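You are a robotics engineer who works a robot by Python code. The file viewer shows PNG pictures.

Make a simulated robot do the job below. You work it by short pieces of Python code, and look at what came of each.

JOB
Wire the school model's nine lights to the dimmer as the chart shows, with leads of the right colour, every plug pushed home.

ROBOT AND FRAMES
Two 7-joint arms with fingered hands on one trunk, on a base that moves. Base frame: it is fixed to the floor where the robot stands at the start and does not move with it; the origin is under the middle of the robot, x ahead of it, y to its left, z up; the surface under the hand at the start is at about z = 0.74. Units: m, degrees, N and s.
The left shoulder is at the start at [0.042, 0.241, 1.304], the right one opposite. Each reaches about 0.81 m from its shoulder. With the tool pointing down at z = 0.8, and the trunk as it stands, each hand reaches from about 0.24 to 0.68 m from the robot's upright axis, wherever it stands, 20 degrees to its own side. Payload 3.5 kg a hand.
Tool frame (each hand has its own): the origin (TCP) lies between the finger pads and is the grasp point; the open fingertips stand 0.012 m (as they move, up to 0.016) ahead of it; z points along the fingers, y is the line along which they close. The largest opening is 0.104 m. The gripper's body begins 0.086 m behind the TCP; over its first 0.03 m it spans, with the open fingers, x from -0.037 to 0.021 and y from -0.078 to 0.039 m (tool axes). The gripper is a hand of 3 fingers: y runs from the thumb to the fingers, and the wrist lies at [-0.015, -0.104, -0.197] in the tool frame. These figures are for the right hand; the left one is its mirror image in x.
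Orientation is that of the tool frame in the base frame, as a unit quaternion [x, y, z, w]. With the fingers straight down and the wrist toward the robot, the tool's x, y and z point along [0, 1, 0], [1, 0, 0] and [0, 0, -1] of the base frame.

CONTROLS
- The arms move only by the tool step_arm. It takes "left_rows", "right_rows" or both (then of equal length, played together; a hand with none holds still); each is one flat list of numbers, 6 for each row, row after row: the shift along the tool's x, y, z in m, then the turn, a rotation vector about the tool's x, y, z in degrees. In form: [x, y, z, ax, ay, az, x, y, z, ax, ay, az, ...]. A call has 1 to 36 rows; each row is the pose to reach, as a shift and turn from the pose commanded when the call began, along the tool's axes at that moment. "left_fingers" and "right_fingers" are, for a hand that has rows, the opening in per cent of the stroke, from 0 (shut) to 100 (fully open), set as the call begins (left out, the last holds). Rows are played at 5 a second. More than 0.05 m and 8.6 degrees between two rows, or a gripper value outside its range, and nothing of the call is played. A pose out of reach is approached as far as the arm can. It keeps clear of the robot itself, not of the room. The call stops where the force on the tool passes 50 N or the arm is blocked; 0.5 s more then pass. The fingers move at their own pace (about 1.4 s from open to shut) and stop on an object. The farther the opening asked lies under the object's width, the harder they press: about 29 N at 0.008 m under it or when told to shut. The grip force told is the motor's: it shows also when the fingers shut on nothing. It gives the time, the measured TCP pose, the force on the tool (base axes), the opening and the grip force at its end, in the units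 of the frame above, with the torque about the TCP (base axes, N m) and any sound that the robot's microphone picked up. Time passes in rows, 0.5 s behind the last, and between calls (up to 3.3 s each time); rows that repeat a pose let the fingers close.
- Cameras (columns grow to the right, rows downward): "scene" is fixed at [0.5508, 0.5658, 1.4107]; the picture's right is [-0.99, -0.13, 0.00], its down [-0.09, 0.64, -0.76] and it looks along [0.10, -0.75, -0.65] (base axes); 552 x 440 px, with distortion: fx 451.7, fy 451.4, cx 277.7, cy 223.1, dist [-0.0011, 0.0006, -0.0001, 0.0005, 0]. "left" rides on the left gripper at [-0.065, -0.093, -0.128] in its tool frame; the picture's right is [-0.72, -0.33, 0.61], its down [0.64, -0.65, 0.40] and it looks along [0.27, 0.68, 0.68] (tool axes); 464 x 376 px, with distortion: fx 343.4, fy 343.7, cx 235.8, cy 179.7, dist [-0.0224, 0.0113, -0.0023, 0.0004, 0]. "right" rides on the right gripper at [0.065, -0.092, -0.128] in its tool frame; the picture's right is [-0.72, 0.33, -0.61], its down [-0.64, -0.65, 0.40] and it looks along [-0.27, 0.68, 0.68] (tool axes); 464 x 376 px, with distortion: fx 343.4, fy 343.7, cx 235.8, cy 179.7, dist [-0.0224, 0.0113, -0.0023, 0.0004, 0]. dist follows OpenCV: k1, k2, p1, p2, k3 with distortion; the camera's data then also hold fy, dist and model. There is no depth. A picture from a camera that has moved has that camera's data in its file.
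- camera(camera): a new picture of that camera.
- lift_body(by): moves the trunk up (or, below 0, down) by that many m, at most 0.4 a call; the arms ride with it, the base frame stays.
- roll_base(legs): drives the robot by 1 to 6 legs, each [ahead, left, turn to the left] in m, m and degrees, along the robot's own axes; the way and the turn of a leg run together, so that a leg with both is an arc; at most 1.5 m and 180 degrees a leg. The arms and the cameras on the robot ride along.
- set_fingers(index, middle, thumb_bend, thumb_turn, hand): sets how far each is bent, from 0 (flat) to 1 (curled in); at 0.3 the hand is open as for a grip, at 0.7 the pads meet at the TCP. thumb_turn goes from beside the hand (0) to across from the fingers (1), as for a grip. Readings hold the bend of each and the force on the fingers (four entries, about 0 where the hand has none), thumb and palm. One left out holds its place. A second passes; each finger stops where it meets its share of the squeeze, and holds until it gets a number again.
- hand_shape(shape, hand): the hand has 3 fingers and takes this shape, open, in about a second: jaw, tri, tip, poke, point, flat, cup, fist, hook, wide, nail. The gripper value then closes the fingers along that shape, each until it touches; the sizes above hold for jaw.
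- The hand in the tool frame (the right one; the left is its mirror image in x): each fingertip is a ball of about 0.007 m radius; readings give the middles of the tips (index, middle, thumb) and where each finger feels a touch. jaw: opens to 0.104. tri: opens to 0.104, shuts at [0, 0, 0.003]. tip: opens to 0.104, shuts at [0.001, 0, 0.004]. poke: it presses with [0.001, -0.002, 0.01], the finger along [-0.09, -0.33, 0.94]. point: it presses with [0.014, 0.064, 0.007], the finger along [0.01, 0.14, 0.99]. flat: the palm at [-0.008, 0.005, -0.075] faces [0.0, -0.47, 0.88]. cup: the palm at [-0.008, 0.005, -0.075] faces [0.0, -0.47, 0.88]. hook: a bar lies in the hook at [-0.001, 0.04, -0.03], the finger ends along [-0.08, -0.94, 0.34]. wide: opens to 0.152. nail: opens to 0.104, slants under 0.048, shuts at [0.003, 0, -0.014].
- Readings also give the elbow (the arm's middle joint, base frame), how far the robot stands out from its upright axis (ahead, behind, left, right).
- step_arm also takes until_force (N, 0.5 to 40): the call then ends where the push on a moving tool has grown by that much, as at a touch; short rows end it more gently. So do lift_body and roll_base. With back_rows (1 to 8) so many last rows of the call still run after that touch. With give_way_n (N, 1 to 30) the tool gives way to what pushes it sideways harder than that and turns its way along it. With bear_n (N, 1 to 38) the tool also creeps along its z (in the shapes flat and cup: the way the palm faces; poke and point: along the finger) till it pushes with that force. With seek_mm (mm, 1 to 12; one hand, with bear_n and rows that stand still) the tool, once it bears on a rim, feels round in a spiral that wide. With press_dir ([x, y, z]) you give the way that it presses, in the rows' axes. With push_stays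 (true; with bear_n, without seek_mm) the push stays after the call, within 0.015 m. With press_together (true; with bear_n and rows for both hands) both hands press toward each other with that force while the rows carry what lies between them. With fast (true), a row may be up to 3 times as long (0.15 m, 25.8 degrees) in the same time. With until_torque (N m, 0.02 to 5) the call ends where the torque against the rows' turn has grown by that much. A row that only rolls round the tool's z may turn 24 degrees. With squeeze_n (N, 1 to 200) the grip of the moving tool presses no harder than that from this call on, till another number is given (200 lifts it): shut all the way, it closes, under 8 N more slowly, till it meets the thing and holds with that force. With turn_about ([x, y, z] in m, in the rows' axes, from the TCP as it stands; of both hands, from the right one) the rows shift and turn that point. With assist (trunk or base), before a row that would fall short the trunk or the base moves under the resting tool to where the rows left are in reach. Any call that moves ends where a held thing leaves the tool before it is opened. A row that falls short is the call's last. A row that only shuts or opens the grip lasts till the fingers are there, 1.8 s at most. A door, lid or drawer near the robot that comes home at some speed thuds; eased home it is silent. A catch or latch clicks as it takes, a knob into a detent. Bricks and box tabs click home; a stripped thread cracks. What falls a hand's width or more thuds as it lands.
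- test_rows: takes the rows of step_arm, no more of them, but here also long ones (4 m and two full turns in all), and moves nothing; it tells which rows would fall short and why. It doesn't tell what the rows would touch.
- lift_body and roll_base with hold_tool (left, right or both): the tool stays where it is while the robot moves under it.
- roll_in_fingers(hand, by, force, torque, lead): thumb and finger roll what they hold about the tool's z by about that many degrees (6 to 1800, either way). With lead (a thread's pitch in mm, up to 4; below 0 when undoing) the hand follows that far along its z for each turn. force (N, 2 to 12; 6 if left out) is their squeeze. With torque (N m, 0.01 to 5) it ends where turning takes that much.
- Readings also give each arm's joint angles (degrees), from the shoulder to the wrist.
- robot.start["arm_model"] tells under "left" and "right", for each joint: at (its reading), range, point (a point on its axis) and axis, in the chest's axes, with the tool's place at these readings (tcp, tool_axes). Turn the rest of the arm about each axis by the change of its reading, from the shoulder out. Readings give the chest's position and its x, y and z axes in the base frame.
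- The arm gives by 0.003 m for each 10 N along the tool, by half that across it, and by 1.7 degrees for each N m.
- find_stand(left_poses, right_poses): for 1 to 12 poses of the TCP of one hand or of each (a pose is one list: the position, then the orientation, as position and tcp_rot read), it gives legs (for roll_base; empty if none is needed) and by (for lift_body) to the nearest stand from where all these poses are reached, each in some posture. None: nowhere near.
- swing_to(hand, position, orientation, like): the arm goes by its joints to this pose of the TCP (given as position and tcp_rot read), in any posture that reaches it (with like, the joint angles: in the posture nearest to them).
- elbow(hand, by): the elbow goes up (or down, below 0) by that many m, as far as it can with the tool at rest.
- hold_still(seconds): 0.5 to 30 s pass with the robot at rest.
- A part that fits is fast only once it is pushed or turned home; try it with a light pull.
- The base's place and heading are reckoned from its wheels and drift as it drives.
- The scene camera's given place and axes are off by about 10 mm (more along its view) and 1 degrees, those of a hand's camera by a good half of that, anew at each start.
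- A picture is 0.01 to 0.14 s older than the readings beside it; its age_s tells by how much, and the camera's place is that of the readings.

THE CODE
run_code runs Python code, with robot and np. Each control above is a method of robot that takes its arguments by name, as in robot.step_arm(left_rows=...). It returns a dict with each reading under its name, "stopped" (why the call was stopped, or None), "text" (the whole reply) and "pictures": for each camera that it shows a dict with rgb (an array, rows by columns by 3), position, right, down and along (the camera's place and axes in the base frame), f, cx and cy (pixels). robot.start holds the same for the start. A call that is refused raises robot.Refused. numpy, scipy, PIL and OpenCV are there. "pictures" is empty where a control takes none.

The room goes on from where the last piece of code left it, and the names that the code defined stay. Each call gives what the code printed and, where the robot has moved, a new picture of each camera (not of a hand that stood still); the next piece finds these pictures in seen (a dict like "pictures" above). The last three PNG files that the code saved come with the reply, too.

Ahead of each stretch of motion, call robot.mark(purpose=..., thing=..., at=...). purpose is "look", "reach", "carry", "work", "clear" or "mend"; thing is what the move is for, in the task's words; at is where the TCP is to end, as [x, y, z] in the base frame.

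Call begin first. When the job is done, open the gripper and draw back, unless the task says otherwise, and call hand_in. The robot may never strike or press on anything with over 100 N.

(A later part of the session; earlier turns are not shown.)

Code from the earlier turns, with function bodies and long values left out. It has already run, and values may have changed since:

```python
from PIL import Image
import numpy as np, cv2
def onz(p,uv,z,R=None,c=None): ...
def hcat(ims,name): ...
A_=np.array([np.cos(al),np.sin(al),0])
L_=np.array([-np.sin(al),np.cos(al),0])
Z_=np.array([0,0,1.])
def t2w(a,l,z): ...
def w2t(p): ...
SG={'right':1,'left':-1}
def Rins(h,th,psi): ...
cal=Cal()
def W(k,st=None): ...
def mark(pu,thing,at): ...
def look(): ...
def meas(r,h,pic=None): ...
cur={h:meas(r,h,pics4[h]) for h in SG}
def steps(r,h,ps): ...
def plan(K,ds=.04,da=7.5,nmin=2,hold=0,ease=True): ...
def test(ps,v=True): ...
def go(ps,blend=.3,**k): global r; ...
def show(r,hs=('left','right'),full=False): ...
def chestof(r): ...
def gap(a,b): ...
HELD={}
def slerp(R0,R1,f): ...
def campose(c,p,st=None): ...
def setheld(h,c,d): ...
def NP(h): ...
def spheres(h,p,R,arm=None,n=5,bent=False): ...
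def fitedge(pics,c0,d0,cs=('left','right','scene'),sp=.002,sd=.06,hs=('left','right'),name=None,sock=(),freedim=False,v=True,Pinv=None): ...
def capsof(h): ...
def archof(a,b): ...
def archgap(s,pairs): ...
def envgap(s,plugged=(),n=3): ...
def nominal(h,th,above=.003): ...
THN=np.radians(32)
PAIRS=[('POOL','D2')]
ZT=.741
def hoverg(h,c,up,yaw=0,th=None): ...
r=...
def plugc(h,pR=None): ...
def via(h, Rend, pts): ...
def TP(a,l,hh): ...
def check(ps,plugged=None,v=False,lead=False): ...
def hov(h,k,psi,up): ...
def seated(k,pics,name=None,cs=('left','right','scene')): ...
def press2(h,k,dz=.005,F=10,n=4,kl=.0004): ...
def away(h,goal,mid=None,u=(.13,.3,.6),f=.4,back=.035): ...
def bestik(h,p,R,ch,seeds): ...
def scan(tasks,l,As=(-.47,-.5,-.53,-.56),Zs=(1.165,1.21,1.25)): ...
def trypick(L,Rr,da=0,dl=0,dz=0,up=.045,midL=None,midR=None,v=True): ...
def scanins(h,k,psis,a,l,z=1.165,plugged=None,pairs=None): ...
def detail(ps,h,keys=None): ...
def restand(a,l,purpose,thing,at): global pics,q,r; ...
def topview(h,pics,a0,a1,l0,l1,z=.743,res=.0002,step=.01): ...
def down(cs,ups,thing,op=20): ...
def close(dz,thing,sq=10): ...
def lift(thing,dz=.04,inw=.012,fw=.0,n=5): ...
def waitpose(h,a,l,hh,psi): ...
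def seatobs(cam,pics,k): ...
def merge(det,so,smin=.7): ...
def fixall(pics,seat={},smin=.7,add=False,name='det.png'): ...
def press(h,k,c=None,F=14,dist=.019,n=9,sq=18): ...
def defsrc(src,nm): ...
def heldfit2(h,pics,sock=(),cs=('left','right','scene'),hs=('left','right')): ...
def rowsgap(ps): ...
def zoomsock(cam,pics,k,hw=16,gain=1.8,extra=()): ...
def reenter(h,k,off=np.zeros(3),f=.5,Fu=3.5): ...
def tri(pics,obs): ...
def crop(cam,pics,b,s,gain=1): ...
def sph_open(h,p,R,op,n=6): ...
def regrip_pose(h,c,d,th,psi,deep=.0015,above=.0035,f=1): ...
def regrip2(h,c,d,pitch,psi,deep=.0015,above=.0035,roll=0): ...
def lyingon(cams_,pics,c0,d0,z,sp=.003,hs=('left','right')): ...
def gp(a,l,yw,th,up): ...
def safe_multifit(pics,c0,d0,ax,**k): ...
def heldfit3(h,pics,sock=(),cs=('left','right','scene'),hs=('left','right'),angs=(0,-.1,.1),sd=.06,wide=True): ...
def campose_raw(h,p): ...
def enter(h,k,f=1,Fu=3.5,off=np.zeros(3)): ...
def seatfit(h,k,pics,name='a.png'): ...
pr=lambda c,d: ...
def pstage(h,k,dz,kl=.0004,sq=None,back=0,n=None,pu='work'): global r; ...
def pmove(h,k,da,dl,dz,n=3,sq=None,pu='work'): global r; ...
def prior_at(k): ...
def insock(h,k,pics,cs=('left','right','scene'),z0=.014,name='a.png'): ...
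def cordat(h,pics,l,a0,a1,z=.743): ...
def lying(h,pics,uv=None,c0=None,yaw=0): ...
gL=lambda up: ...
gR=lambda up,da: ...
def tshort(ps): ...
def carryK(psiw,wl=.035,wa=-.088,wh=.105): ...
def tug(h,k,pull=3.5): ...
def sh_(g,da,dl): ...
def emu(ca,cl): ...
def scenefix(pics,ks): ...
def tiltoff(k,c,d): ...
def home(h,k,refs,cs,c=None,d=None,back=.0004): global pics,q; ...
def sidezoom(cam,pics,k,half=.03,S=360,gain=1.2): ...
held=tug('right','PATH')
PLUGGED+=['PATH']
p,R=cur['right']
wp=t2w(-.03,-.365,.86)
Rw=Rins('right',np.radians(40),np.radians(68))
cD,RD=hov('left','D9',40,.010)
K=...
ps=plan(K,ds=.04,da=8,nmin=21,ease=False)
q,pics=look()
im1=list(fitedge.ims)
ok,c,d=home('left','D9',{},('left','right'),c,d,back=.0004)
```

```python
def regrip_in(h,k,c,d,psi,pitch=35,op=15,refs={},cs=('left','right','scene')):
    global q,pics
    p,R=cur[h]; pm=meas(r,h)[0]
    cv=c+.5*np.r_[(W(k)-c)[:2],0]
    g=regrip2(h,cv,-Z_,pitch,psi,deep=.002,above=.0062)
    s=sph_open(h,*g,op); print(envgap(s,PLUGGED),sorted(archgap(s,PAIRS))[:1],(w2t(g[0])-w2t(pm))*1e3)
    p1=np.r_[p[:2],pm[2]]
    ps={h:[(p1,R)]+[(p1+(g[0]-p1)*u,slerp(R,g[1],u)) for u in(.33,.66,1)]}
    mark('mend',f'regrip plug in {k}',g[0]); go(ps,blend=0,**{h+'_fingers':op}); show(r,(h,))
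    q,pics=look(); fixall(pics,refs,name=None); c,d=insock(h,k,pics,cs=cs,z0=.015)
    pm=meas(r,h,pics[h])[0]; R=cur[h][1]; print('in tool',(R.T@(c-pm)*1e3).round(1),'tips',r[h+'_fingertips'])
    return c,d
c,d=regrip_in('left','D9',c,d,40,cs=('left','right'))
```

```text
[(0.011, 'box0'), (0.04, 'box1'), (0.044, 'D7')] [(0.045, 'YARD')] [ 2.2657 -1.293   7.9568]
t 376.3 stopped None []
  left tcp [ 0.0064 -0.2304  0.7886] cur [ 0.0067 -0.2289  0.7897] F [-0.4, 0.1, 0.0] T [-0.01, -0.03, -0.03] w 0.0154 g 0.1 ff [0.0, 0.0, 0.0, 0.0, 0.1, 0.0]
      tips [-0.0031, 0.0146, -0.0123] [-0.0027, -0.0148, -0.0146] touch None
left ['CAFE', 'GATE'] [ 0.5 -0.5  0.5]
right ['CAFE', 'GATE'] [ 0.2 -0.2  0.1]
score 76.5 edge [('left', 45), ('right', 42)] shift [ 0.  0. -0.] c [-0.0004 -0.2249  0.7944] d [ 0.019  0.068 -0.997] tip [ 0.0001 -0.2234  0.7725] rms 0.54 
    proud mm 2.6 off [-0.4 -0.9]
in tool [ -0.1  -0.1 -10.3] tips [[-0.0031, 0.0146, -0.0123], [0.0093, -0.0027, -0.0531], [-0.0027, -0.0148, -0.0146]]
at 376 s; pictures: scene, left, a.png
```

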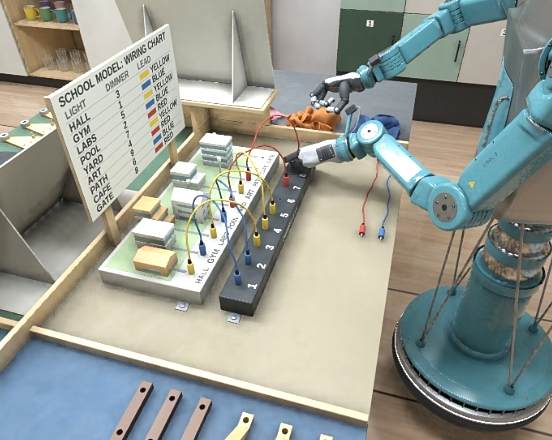

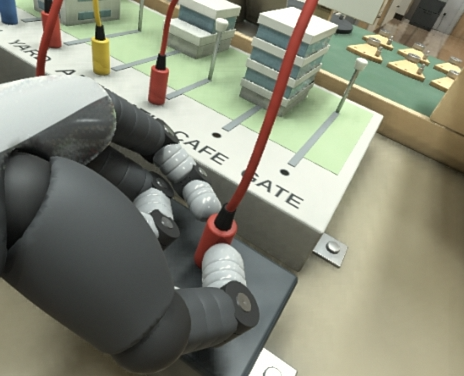

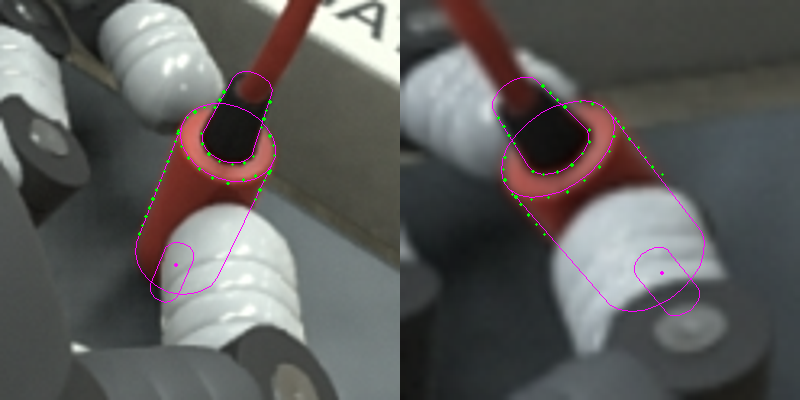

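```python
ok=pmove('left','D9',.0006,.0025,.002,n=3,sq=16)
if not ok: ok=pstage('left','D9',.007,kl=.0003,sq=19)
q,pics=look(); fixall(pics,{},name=None); c,d=insock('left','D9',pics,cs=('left','right'))
```

```text
stage None False F [-1.2 -1.2  0.7] tcp [ 0.0067 -0.228   0.7875] g 16.0 [13.0, 0.0] [[-0.0005, 0.0052, -0.0089], None, [-0.0006, -0.0077, -0.0092]]
  stage None True F [-1.5 -1.3  8.3] tcp [ 0.0067 -0.2279  0.7835] g 19.5 [15.7, 0.0] [[-0.0015, 0.0055, -0.0103], None, [-0.0009, -0.0079, -0.0087]]
left ['CAFE', 'GATE'] [ 0.2 -0.7  0. ]
right ['CAFE', 'GATE'] [0.2 0.1 0.3]
score 83.9 edge [('left', 48), ('right', 48)] shift [-0.  0. -0.] c [ 0.0009 -0.2238  0.793 ] d [-0.068  0.009 -0.998] tip [-0.0005 -0.2236  0.7711] rms 0.6 
    proud mm 1.2 off [0.9 0.1]
at 379 s; pictures: scene, left, a.png
```

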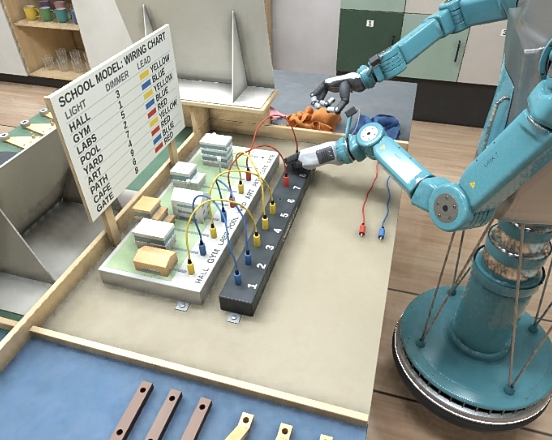

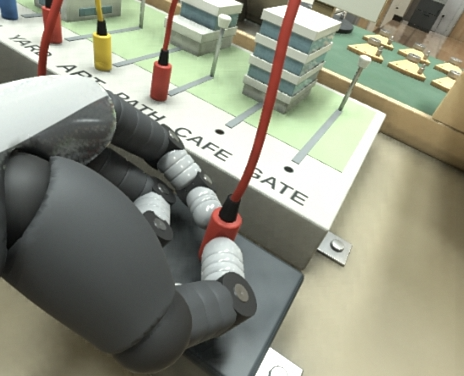

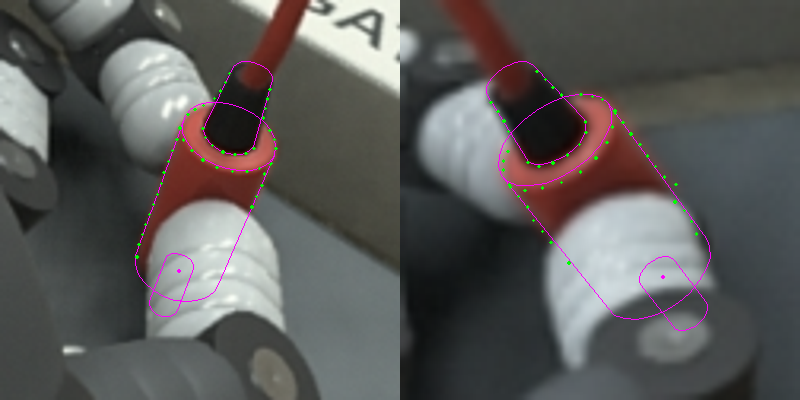

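```python
pmove('left','D9',-.0011,-.0002,.003,n=3)
q,pics=look(); fixall(pics,{},name=None); c,d=insock('left','D9',pics,cs=('left','right'),name=None)
held=tug('left','D9',3); print(held)
q,pics=look(); fixall(pics,{},name=None); c,d=insock('left','D9',pics,cs=('left','right'))
```

```text
stage None False F [-1.6 -0.9  9.5] tcp [ 0.0064 -0.2275  0.7834] g 19.0 [17.0, 0.0] [[-0.0018, 0.0052, -0.008], None, [-0.001, -0.0086, -0.0086]]
left ['CAFE', 'GATE'] [0.1 0.  0.6]
right ['CAFE', 'GATE'] [0.2 0.1 0.3]
score 82.7 edge [('left', 49), ('right', 47)] shift [-0. -0. -0.] c [ 0.0007 -0.2237  0.7916] d [-0.053  0.008 -0.999] tip [-0.0005 -0.2236  0.7696] rms 0.65 
    proud mm -0.3 off [0.7 0.2]
!! off by left [-0.8006 -0.9527 -4.2783]
tug F [-1.7 -1.2 -4.4]  []
True
left ['CAFE', 'GATE'] [0.2 0.2 0.4]
right ['CAFE', 'GATE'] [-0.2  0.1 -0.2]
score 70.9 edge [('left', 36), ('right', 44)] shift [-0.  0. -0.] c [ 0.0001 -0.2241  0.7921] d [ 0.006  0.01  -1.   ] tip [ 0.0002 -0.2239  0.7701] rms 0.46 
    proud mm 0.2 off [ 0.1 -0.1]
at 381 s; pictures: scene, a.png
```

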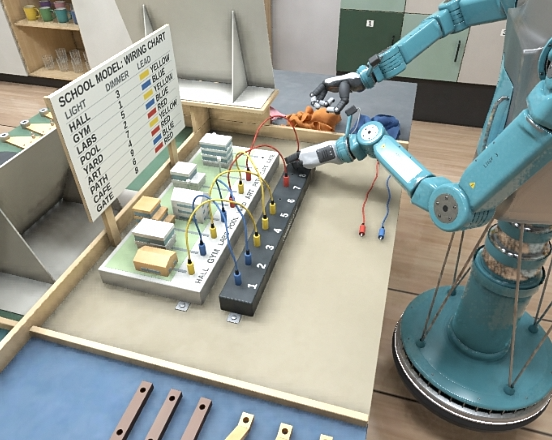

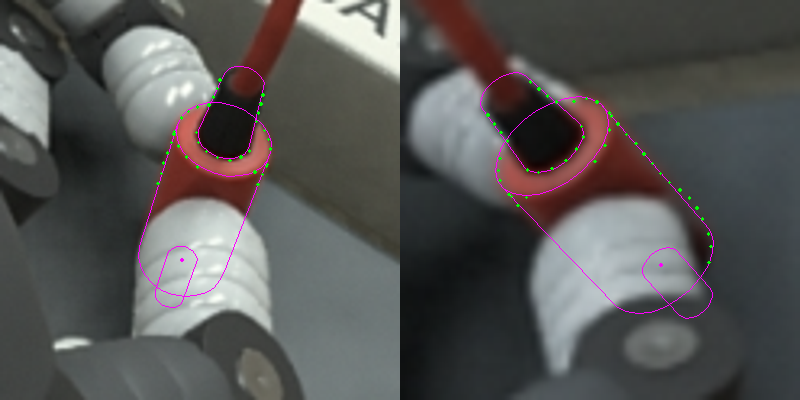

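```python
PLUGGED+=['D9']; PAIRS.append(('PATH','D9')); cal.used=list(PLUGGED)
def plugspheres(c,d):
    return np.array([np.r_[c+s*d,.00635] for s in np.linspace(-.010,.010,11)]+[np.r_[c-s*d,.0035] for s in(.016,.019,.022)]+[np.r_[(c-s*d)[:2],ZT+.002+max(0,.004-(s-.024)*.15),.002] for s in np.arange(.024,.08,.003)])
for h,k,nb in(('left','B3L','R3L'),('right','B3R','R3R')):
    N=plugspheres(W(nb),-SG[h]*L_)
    for op,off in((20,0),(16,-.001),(16,-.003)):
        print(h,op,off,[(yw,round(gap(sph_open(h,*hoverg(h,W(k)+off*A_+SG[h]*.001*L_,-.002,SG[h]*np.radians(yw)),op,n=10),N)*1e3,1)) for yw in(0,8,15,22)])
for yw in(0,10,18):
    G={h:hoverg(h,W(k),.04,SG[h]*np.radians(yw)) for h,k in(('left','B3L'),('right','B3R'))}; pr_,Rr_=cur['right']
    K={'left':away('left',G['left'],mid=t2w(-.12,-.12,.83),f=.35),'right':[(.15,pr_,Rr_),(.6,t2w(-.15,-.375,.835),slerp(Rr_,G['right'][1],.5)),(1,*G['right'])]}
    ps=plan(K,ds=.04,da=8); p2={h:ps[h]+[(ps[h][-1][0]-.043*Z_,ps[h][-1][1])] for h in ps}; print(yw,len(ps['left']),tshort(p2))
```

```text
left 20 0 [(0, np.float64(-5.5)), (8, np.float64(-4.8)), (15, np.float64(-2.9)), (22, np.float64(0.5))]
left 16 -0.001 [(0, np.float64(-3.5)), (8, np.float64(-2.6)), (15, np.float64(-0.6)), (22, np.float64(2.3))]
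left 16 -0.003 [(0, np.float64(-2.0)), (8, np.float64(-0.8)), (15, np.float64(1.2)), (22, np.float64(4.0))]
right 20 0 [(0, np.float64(-5.5)), (8, np.float64(-4.9)), (15, np.float64(-3.5)), (22, np.float64(-0.6))]
right 16 -0.001 [(0, np.float64(-3.5)), (8, np.float64(-2.7)), (15, np.float64(-1.1)), (22, np.float64(1.4))]
right 16 -0.003 [(0, np.float64(-2.0)), (8, np.float64(-1.1)), (15, np.float64(0.7)), (22, np.float64(3.2))]
0 25 ['every row is in reach']
10 26 ['every row is in reach']
18 27 ['every row is in reach']
at 381 s; pictures: scene
```

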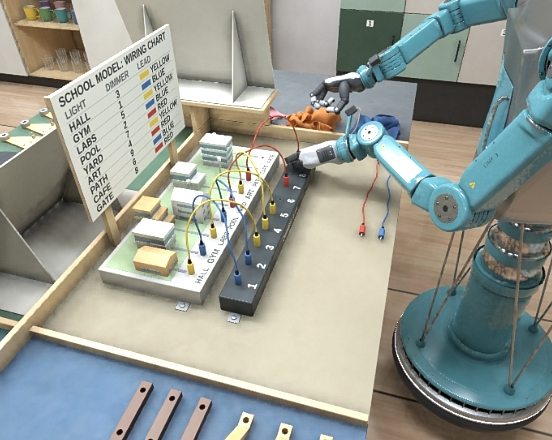

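```python
YW=np.radians(10)
G={h:hoverg(h,W(k),.042,SG[h]*YW) for h,k in(('left','B3L'),('right','B3R'))}; pr_,Rr_=cur['right']
K={'left':away('left',G['left'],mid=t2w(-.12,-.12,.83),f=.35),'right':[(.15,pr_,Rr_),(.6,t2w(-.15,-.372,.835),slerp(Rr_,G['right'][1],.5)),(1,*G['right'])]}
K['left'][0]=(K['left'][0][0],K['left'][0][1]-.003*Z_,K['left'][0][2])
ps=plan(K,ds=.04,da=8); check(ps)
if test(ps):
    mark('reach','blue lead',G['left'][0]); go(ps,left_fingers=17,right_fingers=17); show(r,full=True)
    q,pics=look()
    cL,yL,iL=lying('left',pics,c0=W('B3L')); cR,yR,iR=lying('right',pics,c0=W('B3R'))
    print(w2t(cL),np.degrees(yL),w2t(cR),np.degrees(yR))
    nL,ynL,jL=lying('left',pics,c0=W('R3L')); nR,ynR,jR=lying('right',pics,c0=W('R3R')); print(w2t(nL),w2t(nR))
    hcat([iL,iR,jL,jR],'a.png')
```

```text
26 rows; hand gap 0.079 joint margin 4.8
    left env [((-0.002, 0), 'D9'), ((0.009, 1), 'box0'), ((0.038, 8), 'D7')] arch [((0.01, 5), 'PATH'), ((0.032, 9), 'YARD')]
    right env [((0.029, 25), 'box10'), ((0.045, 25), 'box12'), ((0.13, 0), 'box0')] arch [((0.146, 0), 'PATH'), ((0.254, 0), 'YARD')]
26 rows: every row is in reach
t 386.6 stopped None []
  left tcp [-0.2433 -0.0319  0.783 ] cur [-0.2433 -0.0312  0.7822] F [0.4, 0.5, -0.5] T [-0.02, -0.01, -0.02] w 0.0175 g 0.0 ff [0.0, 0.1, 0.0, 0.1, 0.0, 0.1]
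      tips [-0.0033, 0.0169, -0.0136] [-0.0018, -0.0168, -0.0137] touch None
      q [25.4, 31.0, -73.5, 133.9, -25.5, -114.0, 42.3] elbow [-0.413  0.167  0.901]
  right tcp [-0.2432 -0.368   0.7826] cur [-0.2428 -0.3707  0.782 ] F [-0.4, -0.4, 0.7] T [-0.01, 0.01, 0.01] w 0.0191 g 0.0 ff [0.0, 0.0, 0.0, 0.0, 0.0, 0.0]
      tips [0.0032, 0.0165, -0.013] [0.0021, -0.0163, -0.0156] touch None
      q [82.1, 17.5, -127.7, 132.5, 25.0, -115.1, 105.1] elbow [-0.22  -0.519  1.057]
edge [('left', 56)] shift [ 0.4  0.3 -0.3] c [-0.2444 -0.0364  0.7466] d [ 0.012  1.    -0.004] tip [-0.2442 -0.0144  0.7465] rms 0.65 
edge [('right', 52)] shift [ 0.4 -0.5 -0.4] c [-0.2447 -0.3648  0.7465] d [ 0.015 -1.    -0.004] tip [-0.2443 -0.3868  0.7464] rms 0.73 
[-0.2448 -0.0367  0.747 ] -0.6962577919588919 [-0.2451 -0.3644  0.747 ] 0.848309747106825
edge [('left', 58)] shift [ 0.7  0.3 -0.4] c [-0.2012 -0.0363  0.7465] d [-0.051  0.999 -0.002] tip [-0.2023 -0.0143  0.7465] rms 0.54 
edge [('right', 58)] shift [ 0.5 -0.4 -0.4] c [-0.2021 -0.3642  0.7466] d [ 0.002 -1.    -0.004] tip [-0.202  -0.3862  0.7465] rms 0.53 
[-0.2018 -0.0366  0.747 ] [-0.2026 -0.3639  0.747 ]
at 387 s; pictures: scene, right, left, a.png
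```

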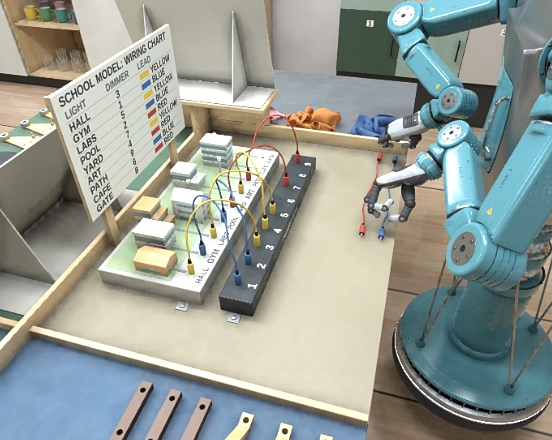

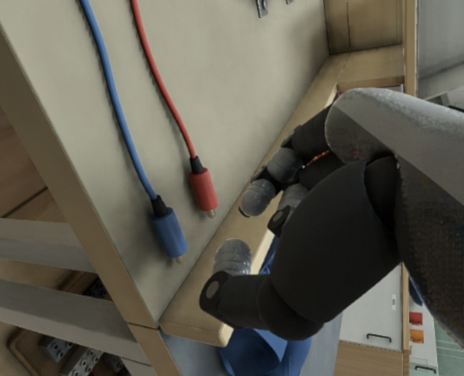

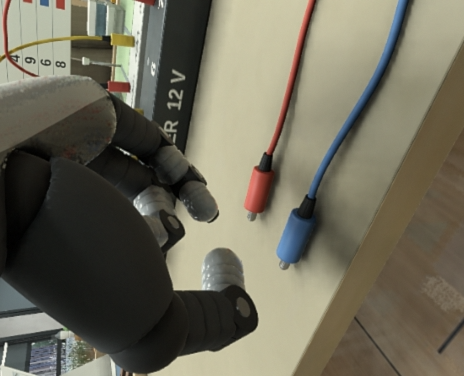

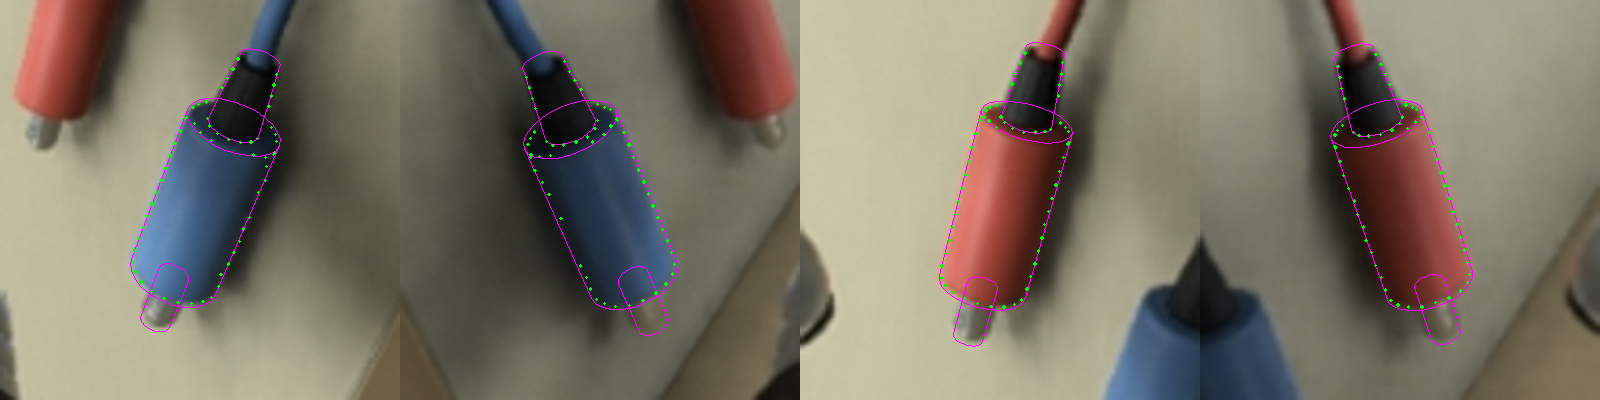

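```python
gL=lambda up,da:hoverg('left',cL-.001*L_+da*A_,up,-YW); gR=lambda up,da:hoverg('right',cR+.0003*L_+da*A_,up,YW)
K={'left':[(.4,*gL(.017,-.001)),(.68,*gL(.0055,-.0012)),(.86,*gL(.001,-.005)),(1,*gL(-.0033,-.0055))],
   'right':[(.4,*gR(.017,-.001)),(.68,*gR(.0055,-.0012)),(.86,*gR(.001,-.005)),(1,*gR(-.004,-.0055))]}
ps=plan(K,ds=.012,da=6,nmin=10,ease=False)
if test(ps):
    mark('reach','blue lead',ps['right'][-1][0]); go(ps,blend=0); show(r)
```

```text
10 rows: every row is in reach
t 389.1 stopped None []
  left tcp [-0.2484 -0.0304  0.7373] cur [-0.2491 -0.031   0.7365] F [0.1, -0.2, 3.5] T [-0.03, -0.04, -0.01] w 0.0179 g 0.1 ff [3.4, 0.0, 0.0, 0.0, 0.8, 0.0]
      tips [-0.0031, 0.0161, -0.0133] [-0.002, -0.0172, -0.0142] touch [[-0.0062, 0.0117, -0.0058], None, [-0.0083, -0.0114, -0.0068]]
  right tcp [-0.2486 -0.3686  0.7378] cur [-0.2494 -0.3708  0.7358] F [0.3, -0.9, 6.3] T [0.04, -0.07, 0.01] w 0.0191 g 0.1 ff [4.4, 0.1, 0.0, 0.1, 1.9, 0.1]
      tips [0.0022, 0.0155, -0.0135] [0.0021, -0.0163, -0.0156] touch [[0.0059, 0.0118, -0.0071], None, [0.0074, -0.0119, -0.0076]]
at 389 s; pictures: scene, right, left
```

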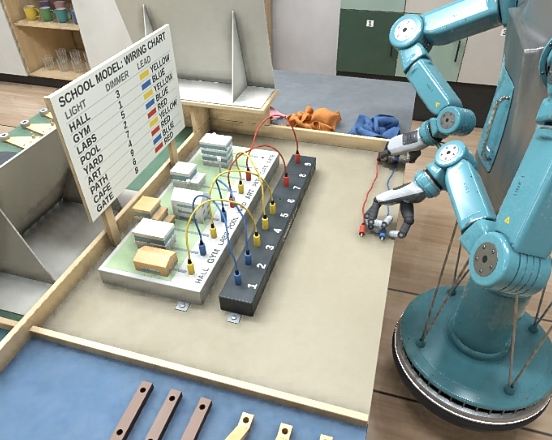

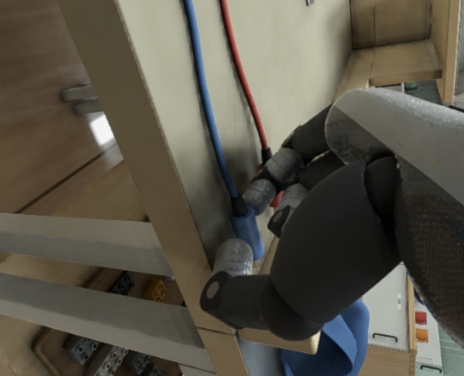

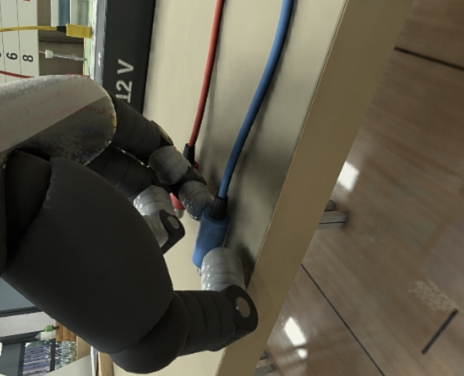

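```python
close({'left':0,'right':-.0008},'grip blue plugs')
for h in SG: HELD[h]=nominal(h,THN,.004); HELD[h]['c'][2]-=.0005
cw=w2t(chestof(r)[0])
scanins('right','CAFE',(70,76,82,88,94),cw[0],cw[1]); scanins('left','D6',(-8,-3,3,8),cw[0],cw[1])
```

```text
t 390.6 stopped None []
  left tcp [-0.2486 -0.0305  0.7369] cur [-0.2491 -0.031   0.7365] F [1.0, -0.6, 1.0] T [-0.02, 0.01, -0.02] w 0.009 g 4.4 ff [3.7, 0.0, 0.0, 0.0, 3.8, 0.1]
      tips [-0.0029, 0.0118, -0.0138] [-0.0023, -0.0139, -0.0154] touch [[-0.0039, 0.0057, -0.0127], None, [-0.0036, -0.0071, -0.0116]]
  right tcp [-0.2498 -0.3688  0.7379] cur [-0.2494 -0.3708  0.7366] F [0.0, 0.3, 4.9] T [0.06, 0.0, -0.01] w 0.0095 g 10.0 ff [9.4, 0.0, 0.1, 0.0, 8.2, 0.1]
      tips [0.0039, 0.0103, -0.0141] [0.0028, -0.0129, -0.0153] touch [[0.003, 0.0054, -0.0114], None, [0.0023, -0.0081, -0.0102]]
right CAFE 70 margin 25 [ 49.   2. -49.  53.   9. -18.  94.] [(0.005, 'box1'), (0.012, 'D9'), (0.028, 'box0'), (0.029, 'box8')] [(0.002, 'PATH'), (0.073, 'YARD')]
right CAFE 76 margin 29 [ 56.   6. -63.  49.  28. -11.  88.] [(0.005, 'box1'), (0.02, 'D9'), (0.024, 'box8'), (0.029, 'box0')] [(0.005, 'PATH'), (0.078, 'YARD')]
right CAFE 82 margin 30 [ 69.   7. -92.  43.  48.   1.  94.] [(0.005, 'box1'), (0.021, 'box8'), (0.029, 'D9'), (0.031, 'box0')] [(0.004, 'PATH'), (0.08, 'YARD')]
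right CAFE 88 margin 26 [  75.    3. -111.   33.   34.   14.  123.] [(0.005, 'box1'), (0.018, 'box8'), (0.033, 'box0'), (0.039, 'D9')] [(0.008, 'PATH'), (0.083, 'YARD')]
right CAFE 94 margin -2 [  72.   -5. -113.   11.   16.   30.  141.] [(0.005, 'box1'), (0.016, 'box8'), (0.036, 'box0'), (0.043, 'box12')] [(0.014, 'PATH'), (0.086, 'YARD')]
left D6 -8 margin 13 [ 26. -10. -31.  75. -64. -85. 152.] [(0.005, 'box0'), (0.009, 'D7'), (0.014, 'D5'), (0.043, 'box12')] [(0.014, 'YARD'), (0.022, 'LABS')]
left D6 -3 margin 16 [ 24.  -7. -32.  80. -62. -81. 149.] [(0.005, 'box0'), (0.011, 'D7'), (0.011, 'D5'), (0.043, 'box12')] [(0.018, 'LABS'), (0.018, 'YARD')]
left D6 3 margin 19 [ 21.  -4. -32.  85. -59. -76. 145.] [(0.005, 'box0'), (0.007, 'D5'), (0.013, 'D7'), (0.043, 'box12')] [(0.013, 'LABS'), (0.023, 'YARD')]
left D6 8 margin 22 [ 20.  -1. -32.  88. -56. -72. 142.] [(0.003, 'D5'), (0.005, 'box0'), (0.015, 'D7'), (0.043, 'box12')] [(0.009, 'LABS'), (0.025, 'YARD')]
at 391 s; pictures: scene, right, left
```

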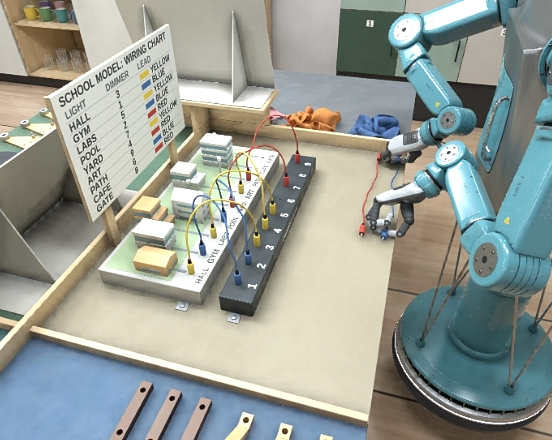

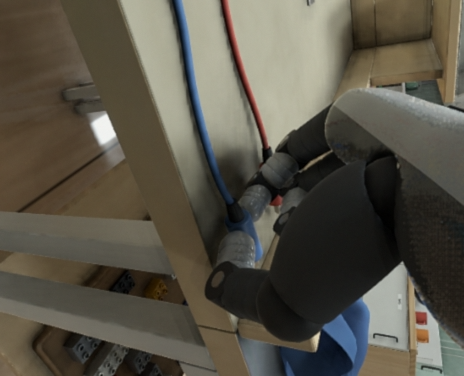

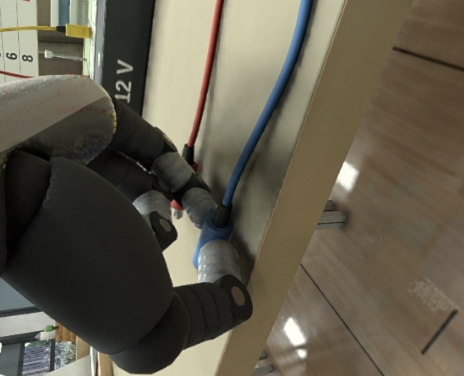

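```python
cR,RR=hov('right','CAFE',85,.010); cL,RL=hov('left','D6',-2,.022)
c0L=plugc('left',cur['left']); c0R=plugc('right',cur['right'])
K={'right':via('right',RR,[(.1,c0R+.03*Z_+.004*L_,0),(.34,TP(-.15,-.335,.04),.4),(.57,TP(-.03,-.305,.085),.85),(.73,TP(.06,-.287,.085),1),(.88,TP(.093,-.207,.06),1),(1,cR,1)]),
   'left':via('left',RL,[(.1,c0L+.03*Z_-.004*L_,0),(.34,TP(-.165,-.07,.035),.4),(.57,TP(-.11,-.095,.085),.85),(.73,TP(-.075,-.112,.10),1),(.88,TP(-.04,-.06,.085),1),(1,cL,1)])}
ps=plan(K,ds=.045,da=8); check(ps,v=True); print(tshort(ps),{h:steps(None,h,ps[h]) for h in ps})
```

```text
36 rows; hand gap [0.082 0.081 0.079 0.077 0.075 0.074 0.072 0.07  0.068 0.067 0.065 0.065 0.065 0.068 0.072 0.076 0.082 0.088 0.096 0.105 0.108 0.112 0.119 0.126 0.13  0.13
 0.127 0.123 0.116 0.107 0.097 0.087 0.078 0.07  0.063 0.057] joint margin -19.3
    right env [((0.004, 0), 'box12'), ((0.019, 34), 'box8'), ((0.024, 35), 'box1')] arch [((0.018, 35), 'PATH'), ((0.079, 35), 'YARD')]
    left env [((0.004, 0), 'box12'), ((0.017, 35), 'D7'), ((0.018, 35), 'D5')] arch [((0.015, 35), 'LABS'), ((0.016, 35), 'YARD')]
    boot spread [0.281 0.28  0.278 0.277 0.274 0.272 0.268 0.263 0.257 0.25  0.243 0.236 0.229 0.224 0.22  0.217 0.214 0.213 0.212 0.214 0.213 0.214 0.217 0.22  0.221 0.221
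 0.219 0.215 0.208 0.198 0.188 0.178 0.17  0.162 0.155 0.148]
['every row is in reach'] {'right': (np.float64(0.021997789712252695), np.float64(6.299860761197336)), 'left': (np.float64(0.016624244554594873), np.float64(8.80505971407178))}
at 391 s; pictures: scene
```

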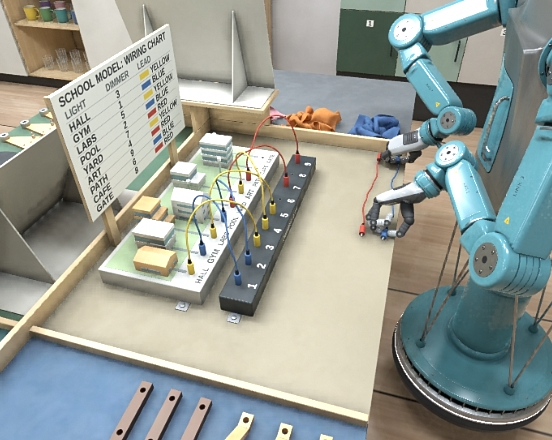

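```python
K['left']=via('left',RL,[(.1,c0L+.03*Z_-.004*L_,0),(.34,TP(-.165,-.07,.035),.38),(.57,TP(-.11,-.095,.085),.76),(.73,TP(-.075,-.112,.10),.95),(.88,TP(-.04,-.06,.085),1),(1,cL,1)])
ps=plan(K,ds=.045,da=8); check(ps); st={h:steps(None,h,ps[h]) for h in ps}; print(st)
if test(ps) and all(a<.05 and b<8.5 for a,b in st.values()):
    mark('carry','blue lead to CAFE and dimmer 6',ps['right'][-1][0]); go(ps); show(r,full=True)
    q,pics=look(); cal.lying=[k for k in cal.lying if not k.startswith('B3')]; cal.used=list(PLUGGED)+['CAFE','D6']
    REF={'right':['PATH','ART'],'left':['YARD','POOL','PATH','LABS']}
    so=fixall(pics,REF,name=None); hcat([o['im'] for c in so for o in so[c].values() if o],'b.png')
    c2,d2=heldfit3('right',pics,sock=['CAFE']); hcat(fitedge.ims,'a.png'); print(w2t(W('CAFE')))
```

```text
34 rows; hand gap 0.057 joint margin -18.2
    right env [((0.005, 0), 'box12'), ((0.019, 32), 'box8'), ((0.024, 33), 'box1')] arch [((0.018, 33), 'PATH'), ((0.079, 33), 'YARD')]
    left env [((0.005, 0), 'box12'), ((0.017, 33), 'D7'), ((0.018, 33), 'D5')] arch [((0.015, 33), 'LABS'), ((0.016, 33), 'YARD')]
{'right': (np.float64(0.02322684089883238), np.float64(6.669902670724362)), 'left': (np.float64(0.017738247288270826), np.float64(7.872124141928578))}
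34 rows: every row is in reach
t 396.4 stopped stopped in row 27 (right hand): the force on the tool passed its limit at 64 N (the readings are from after the stop); the commanded pose is now the measured one []
  left tcp [-0.0513 -0.0855  0.8665] cur [-0.0516 -0.0854  0.8675] F [-0.2, -0.1, 0.2] T [0.04, 0.03, 0.0] w 0.0081 g 4.6 ff [3.4, 0.0, 0.0, 0.0, 3.3, 0.0]
      tips [-0.0035, 0.0099, -0.0147] [-0.0023, -0.0139, -0.0154] touch [[-0.003, 0.0047, -0.0127], None, [-0.0033, -0.0085, -0.0134]]
      q [25.5, 0.1, -47.9, 102.2, -55.4, -103.7, 137.4] elbow [-0.391  0.013  0.877]
  right tcp [ 0.083  -0.2438  0.8521] cur [ 0.083  -0.2438  0.8521] F [-3.8, 0.3, 1.4] T [-0.05, -0.11, -0.32] w 0.0075 g 5.7 ff [4.8, 4.1, 0.1, 0.0, 4.6, 0.0]
      tips [0.0039, 0.0103, -0.0141] [0.0028, -0.0129, -0.0153] touch [[0.0032, 0.0053, -0.0122], [-0.0106, 0.0399, -0.0714], [0.0022, -0.0087, -0.0135]]
      q [76.6, 28.7, -96.0, 69.8, 21.6, -3.0, 124.9] elbow [-0.244 -0.565  1.052]
right PATH off [1.2 3.1] d [-0.012 -0.002 -1.   ]
right ART off [0.7 3.4] d [ 0.022 -0.049 -0.999]
left YARD off [-0.3 -0.1] d [ 0.008 -0.042 -0.999]
left POOL off [-1.1 -1.2] d [ 0.017  0.008 -1.   ]
left PATH off [ 0.5 -0.4] d [-0.018 -0.004 -1.   ]
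left LABS off [-0.7 -1.2] d [-0.002  0.003 -1.   ]
left ['YARD', 'POOL', 'PATH', 'LABS'] [ 0.   0.2 -0.3]
right ['PATH', 'ART'] [-0.2 -0.9 -1.2]
score 59.9 edge [('right', 35), ('scene', 33)] shift [ 0.  0. -0.] c [ 0.0804 -0.2516  0.8527] d [-0.025 -0.058 -0.998] tip [ 0.0799 -0.2528  0.8307] rms 0.41 
   in tool [-3.6 -1.7 -7.2] [-0.884 -0.031  0.467] lean 27.8 pt-p [-1.5  0.  -0.1]
[ 0.097  -0.1678  0.779 ]
at 396 s; hardest force stop 64 N; pictures: scene, right, left, a.png
```

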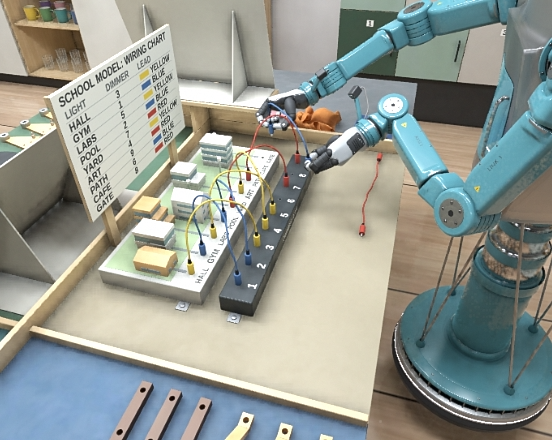

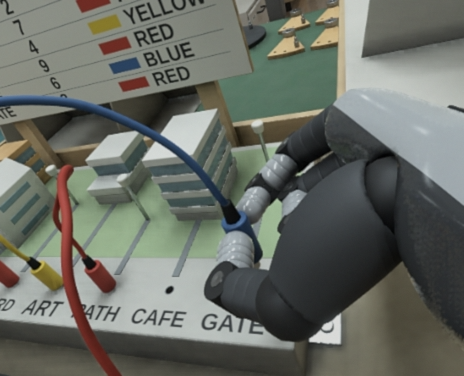

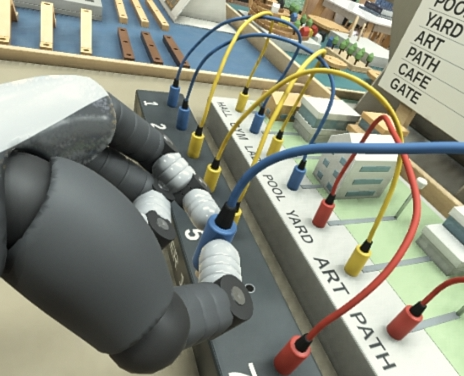

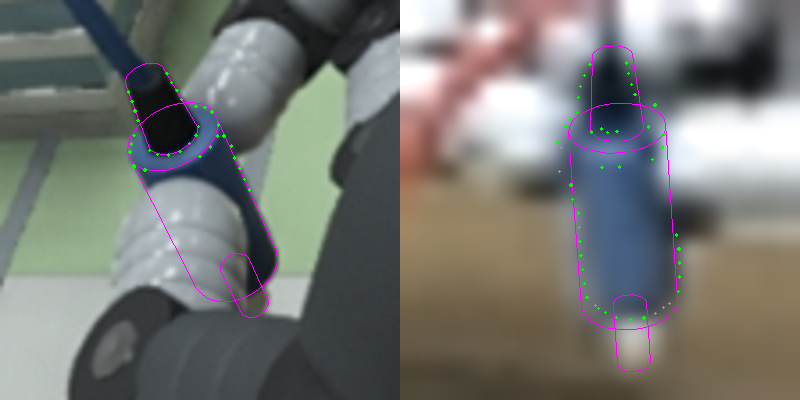

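```python
p,R=cur['right']; cp=p+R@np.array([-0.0106,0.0399,-0.0714]); print('contact',w2t(cp)); print(r['text'][:600])
hcat([crop('scene',pics,(170,40,350,180),5),crop('right',pics,(290,0,464,140),5)],'a.png')
```

```text
contact [ 0.1153 -0.3141  0.8806]
t: 396.4
left_position: [0.6227, -0.2872, 0.8663]
left_tcp_rot: [0.067, 0.879, -0.014, 0.471]
left_ft_force: [-0.2, -0.1, 0.2]
left_wrist_torque: [0.04, 0.03, 0.0]
left_width: 0.0081
left_gripper_force: 4.6
left_shape: nail
left_bend: [0.74, 0.99, 0.5, 1.0]
left_finger forces: [3.4, 0.0, 0.0, 0.0, 3.3, 0.0]
left_fingertips: [[-0.0035, 0.0099, -0.0147], [0.0089, -0.0021, -0.0565], [-0.0023, -0.0139, -0.0154]]
left_touch: [[-0.003, 0.0047, -0.0127], -, [-0.0033, -0.0085, -0.0134]]
left_joint angles: [25.5, 0.1, -47.9, 102.2, -55.4, -103.7, 137.4]
left_elbow: [0.2989, -0.1441, 0.8769]
right_posit
at 396 s; pictures: a.png
```

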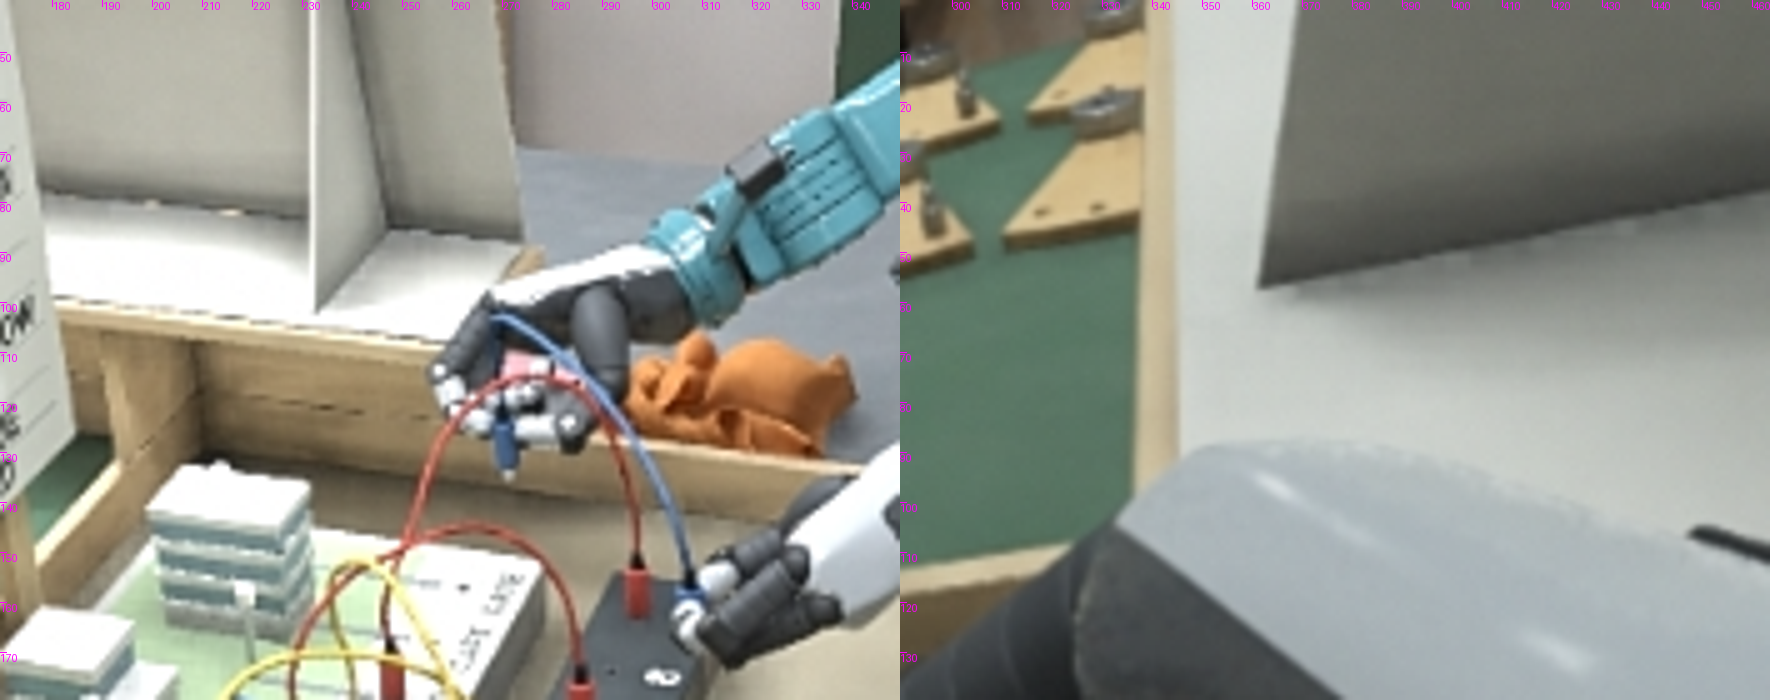

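```python
p0={'scene':cal.views[0]['p']}
a=np.asarray(p0['scene']['rgb'],float); b=np.asarray(pics['scene']['rgb'],float)
bx=(110,0,300,140)
df=Image.fromarray(np.clip(np.abs(a/a[:80,130:260].mean()-b/b[:80,130:260].mean())*600,0,255).astype(np.uint8)).crop(bx).resize((570,420))
hcat([crop('scene',p0,bx,3),crop('scene',pics,bx,3),df],'a.png')
crop('scene',p0,(230,70,300,140),10).save('b.png')
```

```text
at 396 s; pictures: a.png, b.png
```

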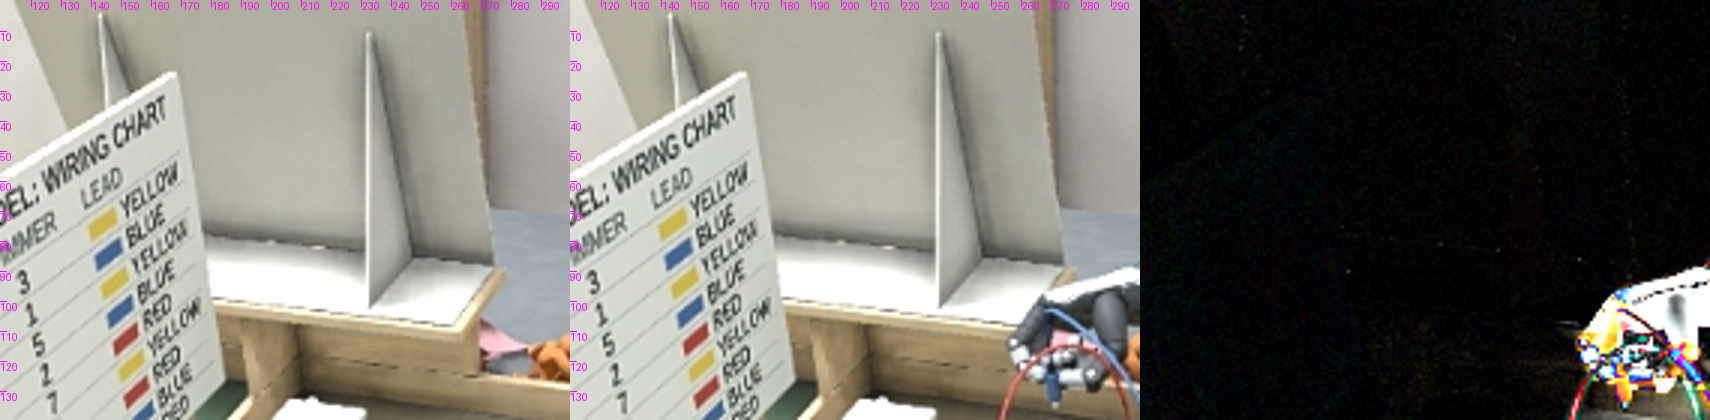

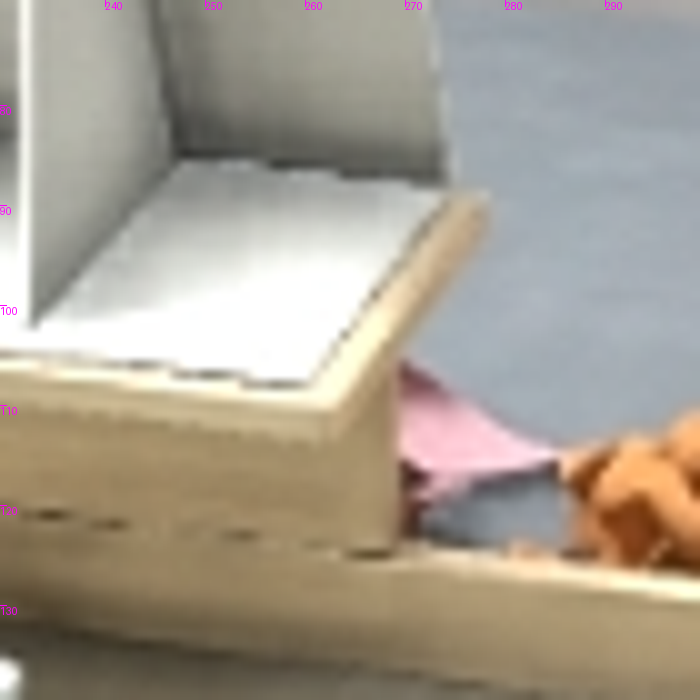

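```python
def rayof(cam,pp,uv):
    Rc,cc_=campose(cam,pp[cam]); X=onz(pp[cam],uv,.5,Rc,cc_)[0]; v=X-cc_; return cc_,v/np.linalg.norm(v)
o1,v1=rayof('right',pics,(338.3,10)); o2,v2=rayof('right',pics,(336.8,95)); n=np.cross(v1,v2)
for nm,uv in(('top corner',(262.5,109.3)),('left edge far',(230,106.3))):
    o,v=rayof('scene',pics,uv); t=((o1-o)@n)/(v@n); print(nm,w2t(o+t*v))
    t=(.116-w2t(o)[0])/(v@A_); print('   on a=.116',w2t(o+t*v))
o,v=rayof('scene',pics,(262.5,109.3)); X=o+((o1-o)@n)/(v@n)*v
for uv in((278.5,88.5),):
    o,v=rayof('scene',pics,uv); print('right front',w2t(o+(X[2]-o[2])/v[2]*v))
o,v=rayof('scene',pics,(262.5,112.5)); print('bottom',w2t(o+(w2t(X)[1]-w2t(o)[1])/(v@L_)*v))
s=spheres('right',*cur['right'],n=3); qq=w2t(s[:,:3]); print(np.c_[qq,s[:,3]][[6,8,9,11,27,29,30,32,33,35,36]].round(3))
```

```text
top corner [ 0.1174 -0.2988  0.8801]
   on a=.116 [ 0.116  -0.2948  0.8821]
left edge far [ 0.2104 -0.2982  0.8777]
   on a=.116 [ 0.116  -0.0787  0.9875]
right front [ 0.115  -0.4419  0.8801]
bottom [ 0.1177 -0.2988  0.8708]
[[ 0.123 -0.277  0.874  0.008]
 [ 0.106 -0.303  0.898  0.008]
 [ 0.103 -0.315  0.878  0.008]
 [ 0.106 -0.278  0.858  0.008]
 [ 0.097 -0.32   0.884  0.017]
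 [ 0.021 -0.351  0.906  0.017]
 [ 0.097 -0.31   0.901  0.017]
 [ 0.021 -0.34   0.923  0.017]
 [ 0.    -0.371  0.916  0.04 ]
 [-0.007 -0.377  0.92   0.04 ]
 [-0.04  -0.408  0.94   0.052]]
at 396 s; pictures: none, as the robot has not moved
```

```python
print(capsof('right'))
show(r,('left','right'))
print(HELD)
```

```text
[[ 0.003   0.011  -0.0143  0.001   0.029  -0.016   0.0073]
 [ 0.001   0.029  -0.016   0.003   0.044  -0.036   0.0075]
 [ 0.003   0.044  -0.036   0.009   0.03   -0.072   0.0085]
 [-0.014   0.028  -0.072  -0.0116  0.0265 -0.03    0.0085]
 [-0.0116  0.0265 -0.03   -0.01    0.     -0.041   0.008 ]
 [-0.01    0.     -0.041  -0.009  -0.003  -0.058   0.007 ]
 [ 0.002  -0.013  -0.0145  0.     -0.0314 -0.019   0.0078]
 [ 0.     -0.0314 -0.019   0.001  -0.038  -0.047   0.009 ]
 [ 0.001  -0.038  -0.047   0.005  -0.04   -0.085   0.015 ]
 [-0.012   0.022  -0.08   -0.012  -0.05   -0.125   0.017 ]
 [ 0.008   0.022  -0.08    0.008  -0.05   -0.125   0.017 ]
 [-0.015  -0.068  -0.149  -0.015  -0.074  -0.157   0.04  ]
 [-0.015  -0.104  -0.197  -0.015  -0.104  -0.197   0.052 ]
 [ 0.066  -0.093  -0.13    0.04   -0.085  -0.15    0.022 ]]
t 396.4 stopped stopped in row 27 (right hand): the force on the tool passed its limit at 64 N (the readings are from after the stop); the commanded pose is now the measured one []
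  left tcp [-0.0513 -0.0855  0.8665] cur [-0.0516 -0.0854  0.8675] F [-0.2, -0.1, 0.2] T [0.04, 0.03, 0.0] w 0.0081 g 4.6 ff [3.4, 0.0, 0.0, 0.0, 3.3, 0.0]
      tips [-0.0035, 0.0099, -0.0147] [-0.0023, -0.0139, -0.0154] touch [[-0.003, 0.0047, -0.0127], None, [-0.0033, -0.0085, -0.0134]]
  right tcp [ 0.083  -0.2438  0.8521] cur [ 0.083  -0.2438  0.8521] F [-3.8, 0.3, 1.4] T [-0.05, -0.11, -0.32] w 0.0075 g 5.7 ff [4.8, 4.1, 0.1, 0.0, 4.6, 0.0]
      tips [0.0039, 0.0103, -0.0141] [0.0028, -0.0129, -0.0153] touch [[0.0032, 0.0053, -0.0122], [-0.0106, 0.0399, -0.0714], [0.0022, -0.0087, -0.0135]]
{'right': {'c': array([ 0.0016, -0.001 , -0.0095]), 'd': array([-0.848 ,  0.    ,  0.5299]), 'th': np.float64(0.5585053606381855)}, 'left': {'c': array([-0.0016, -0.001 , -0.0095]), 'd': array([0.848 , 0.    , 0.5299]), 'th': np.float64(0.5585053606381855)}}
at 396 s; pictures: none, as the robot has not moved
```

```python
q,pics=look()
from PIL import Image
for c in pics: Image.fromarray(pics[c]['rgb']).resize((pics[c]['rgb'].shape[1]*2,pics[c]['rgb'].shape[0]*2),Image.LANCZOS).save(c+'_now.png')
print(q['text'][:2500])
```

```text
taken
at 396 s; pictures: scene_now.png, left_now.png, right_now.png
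```

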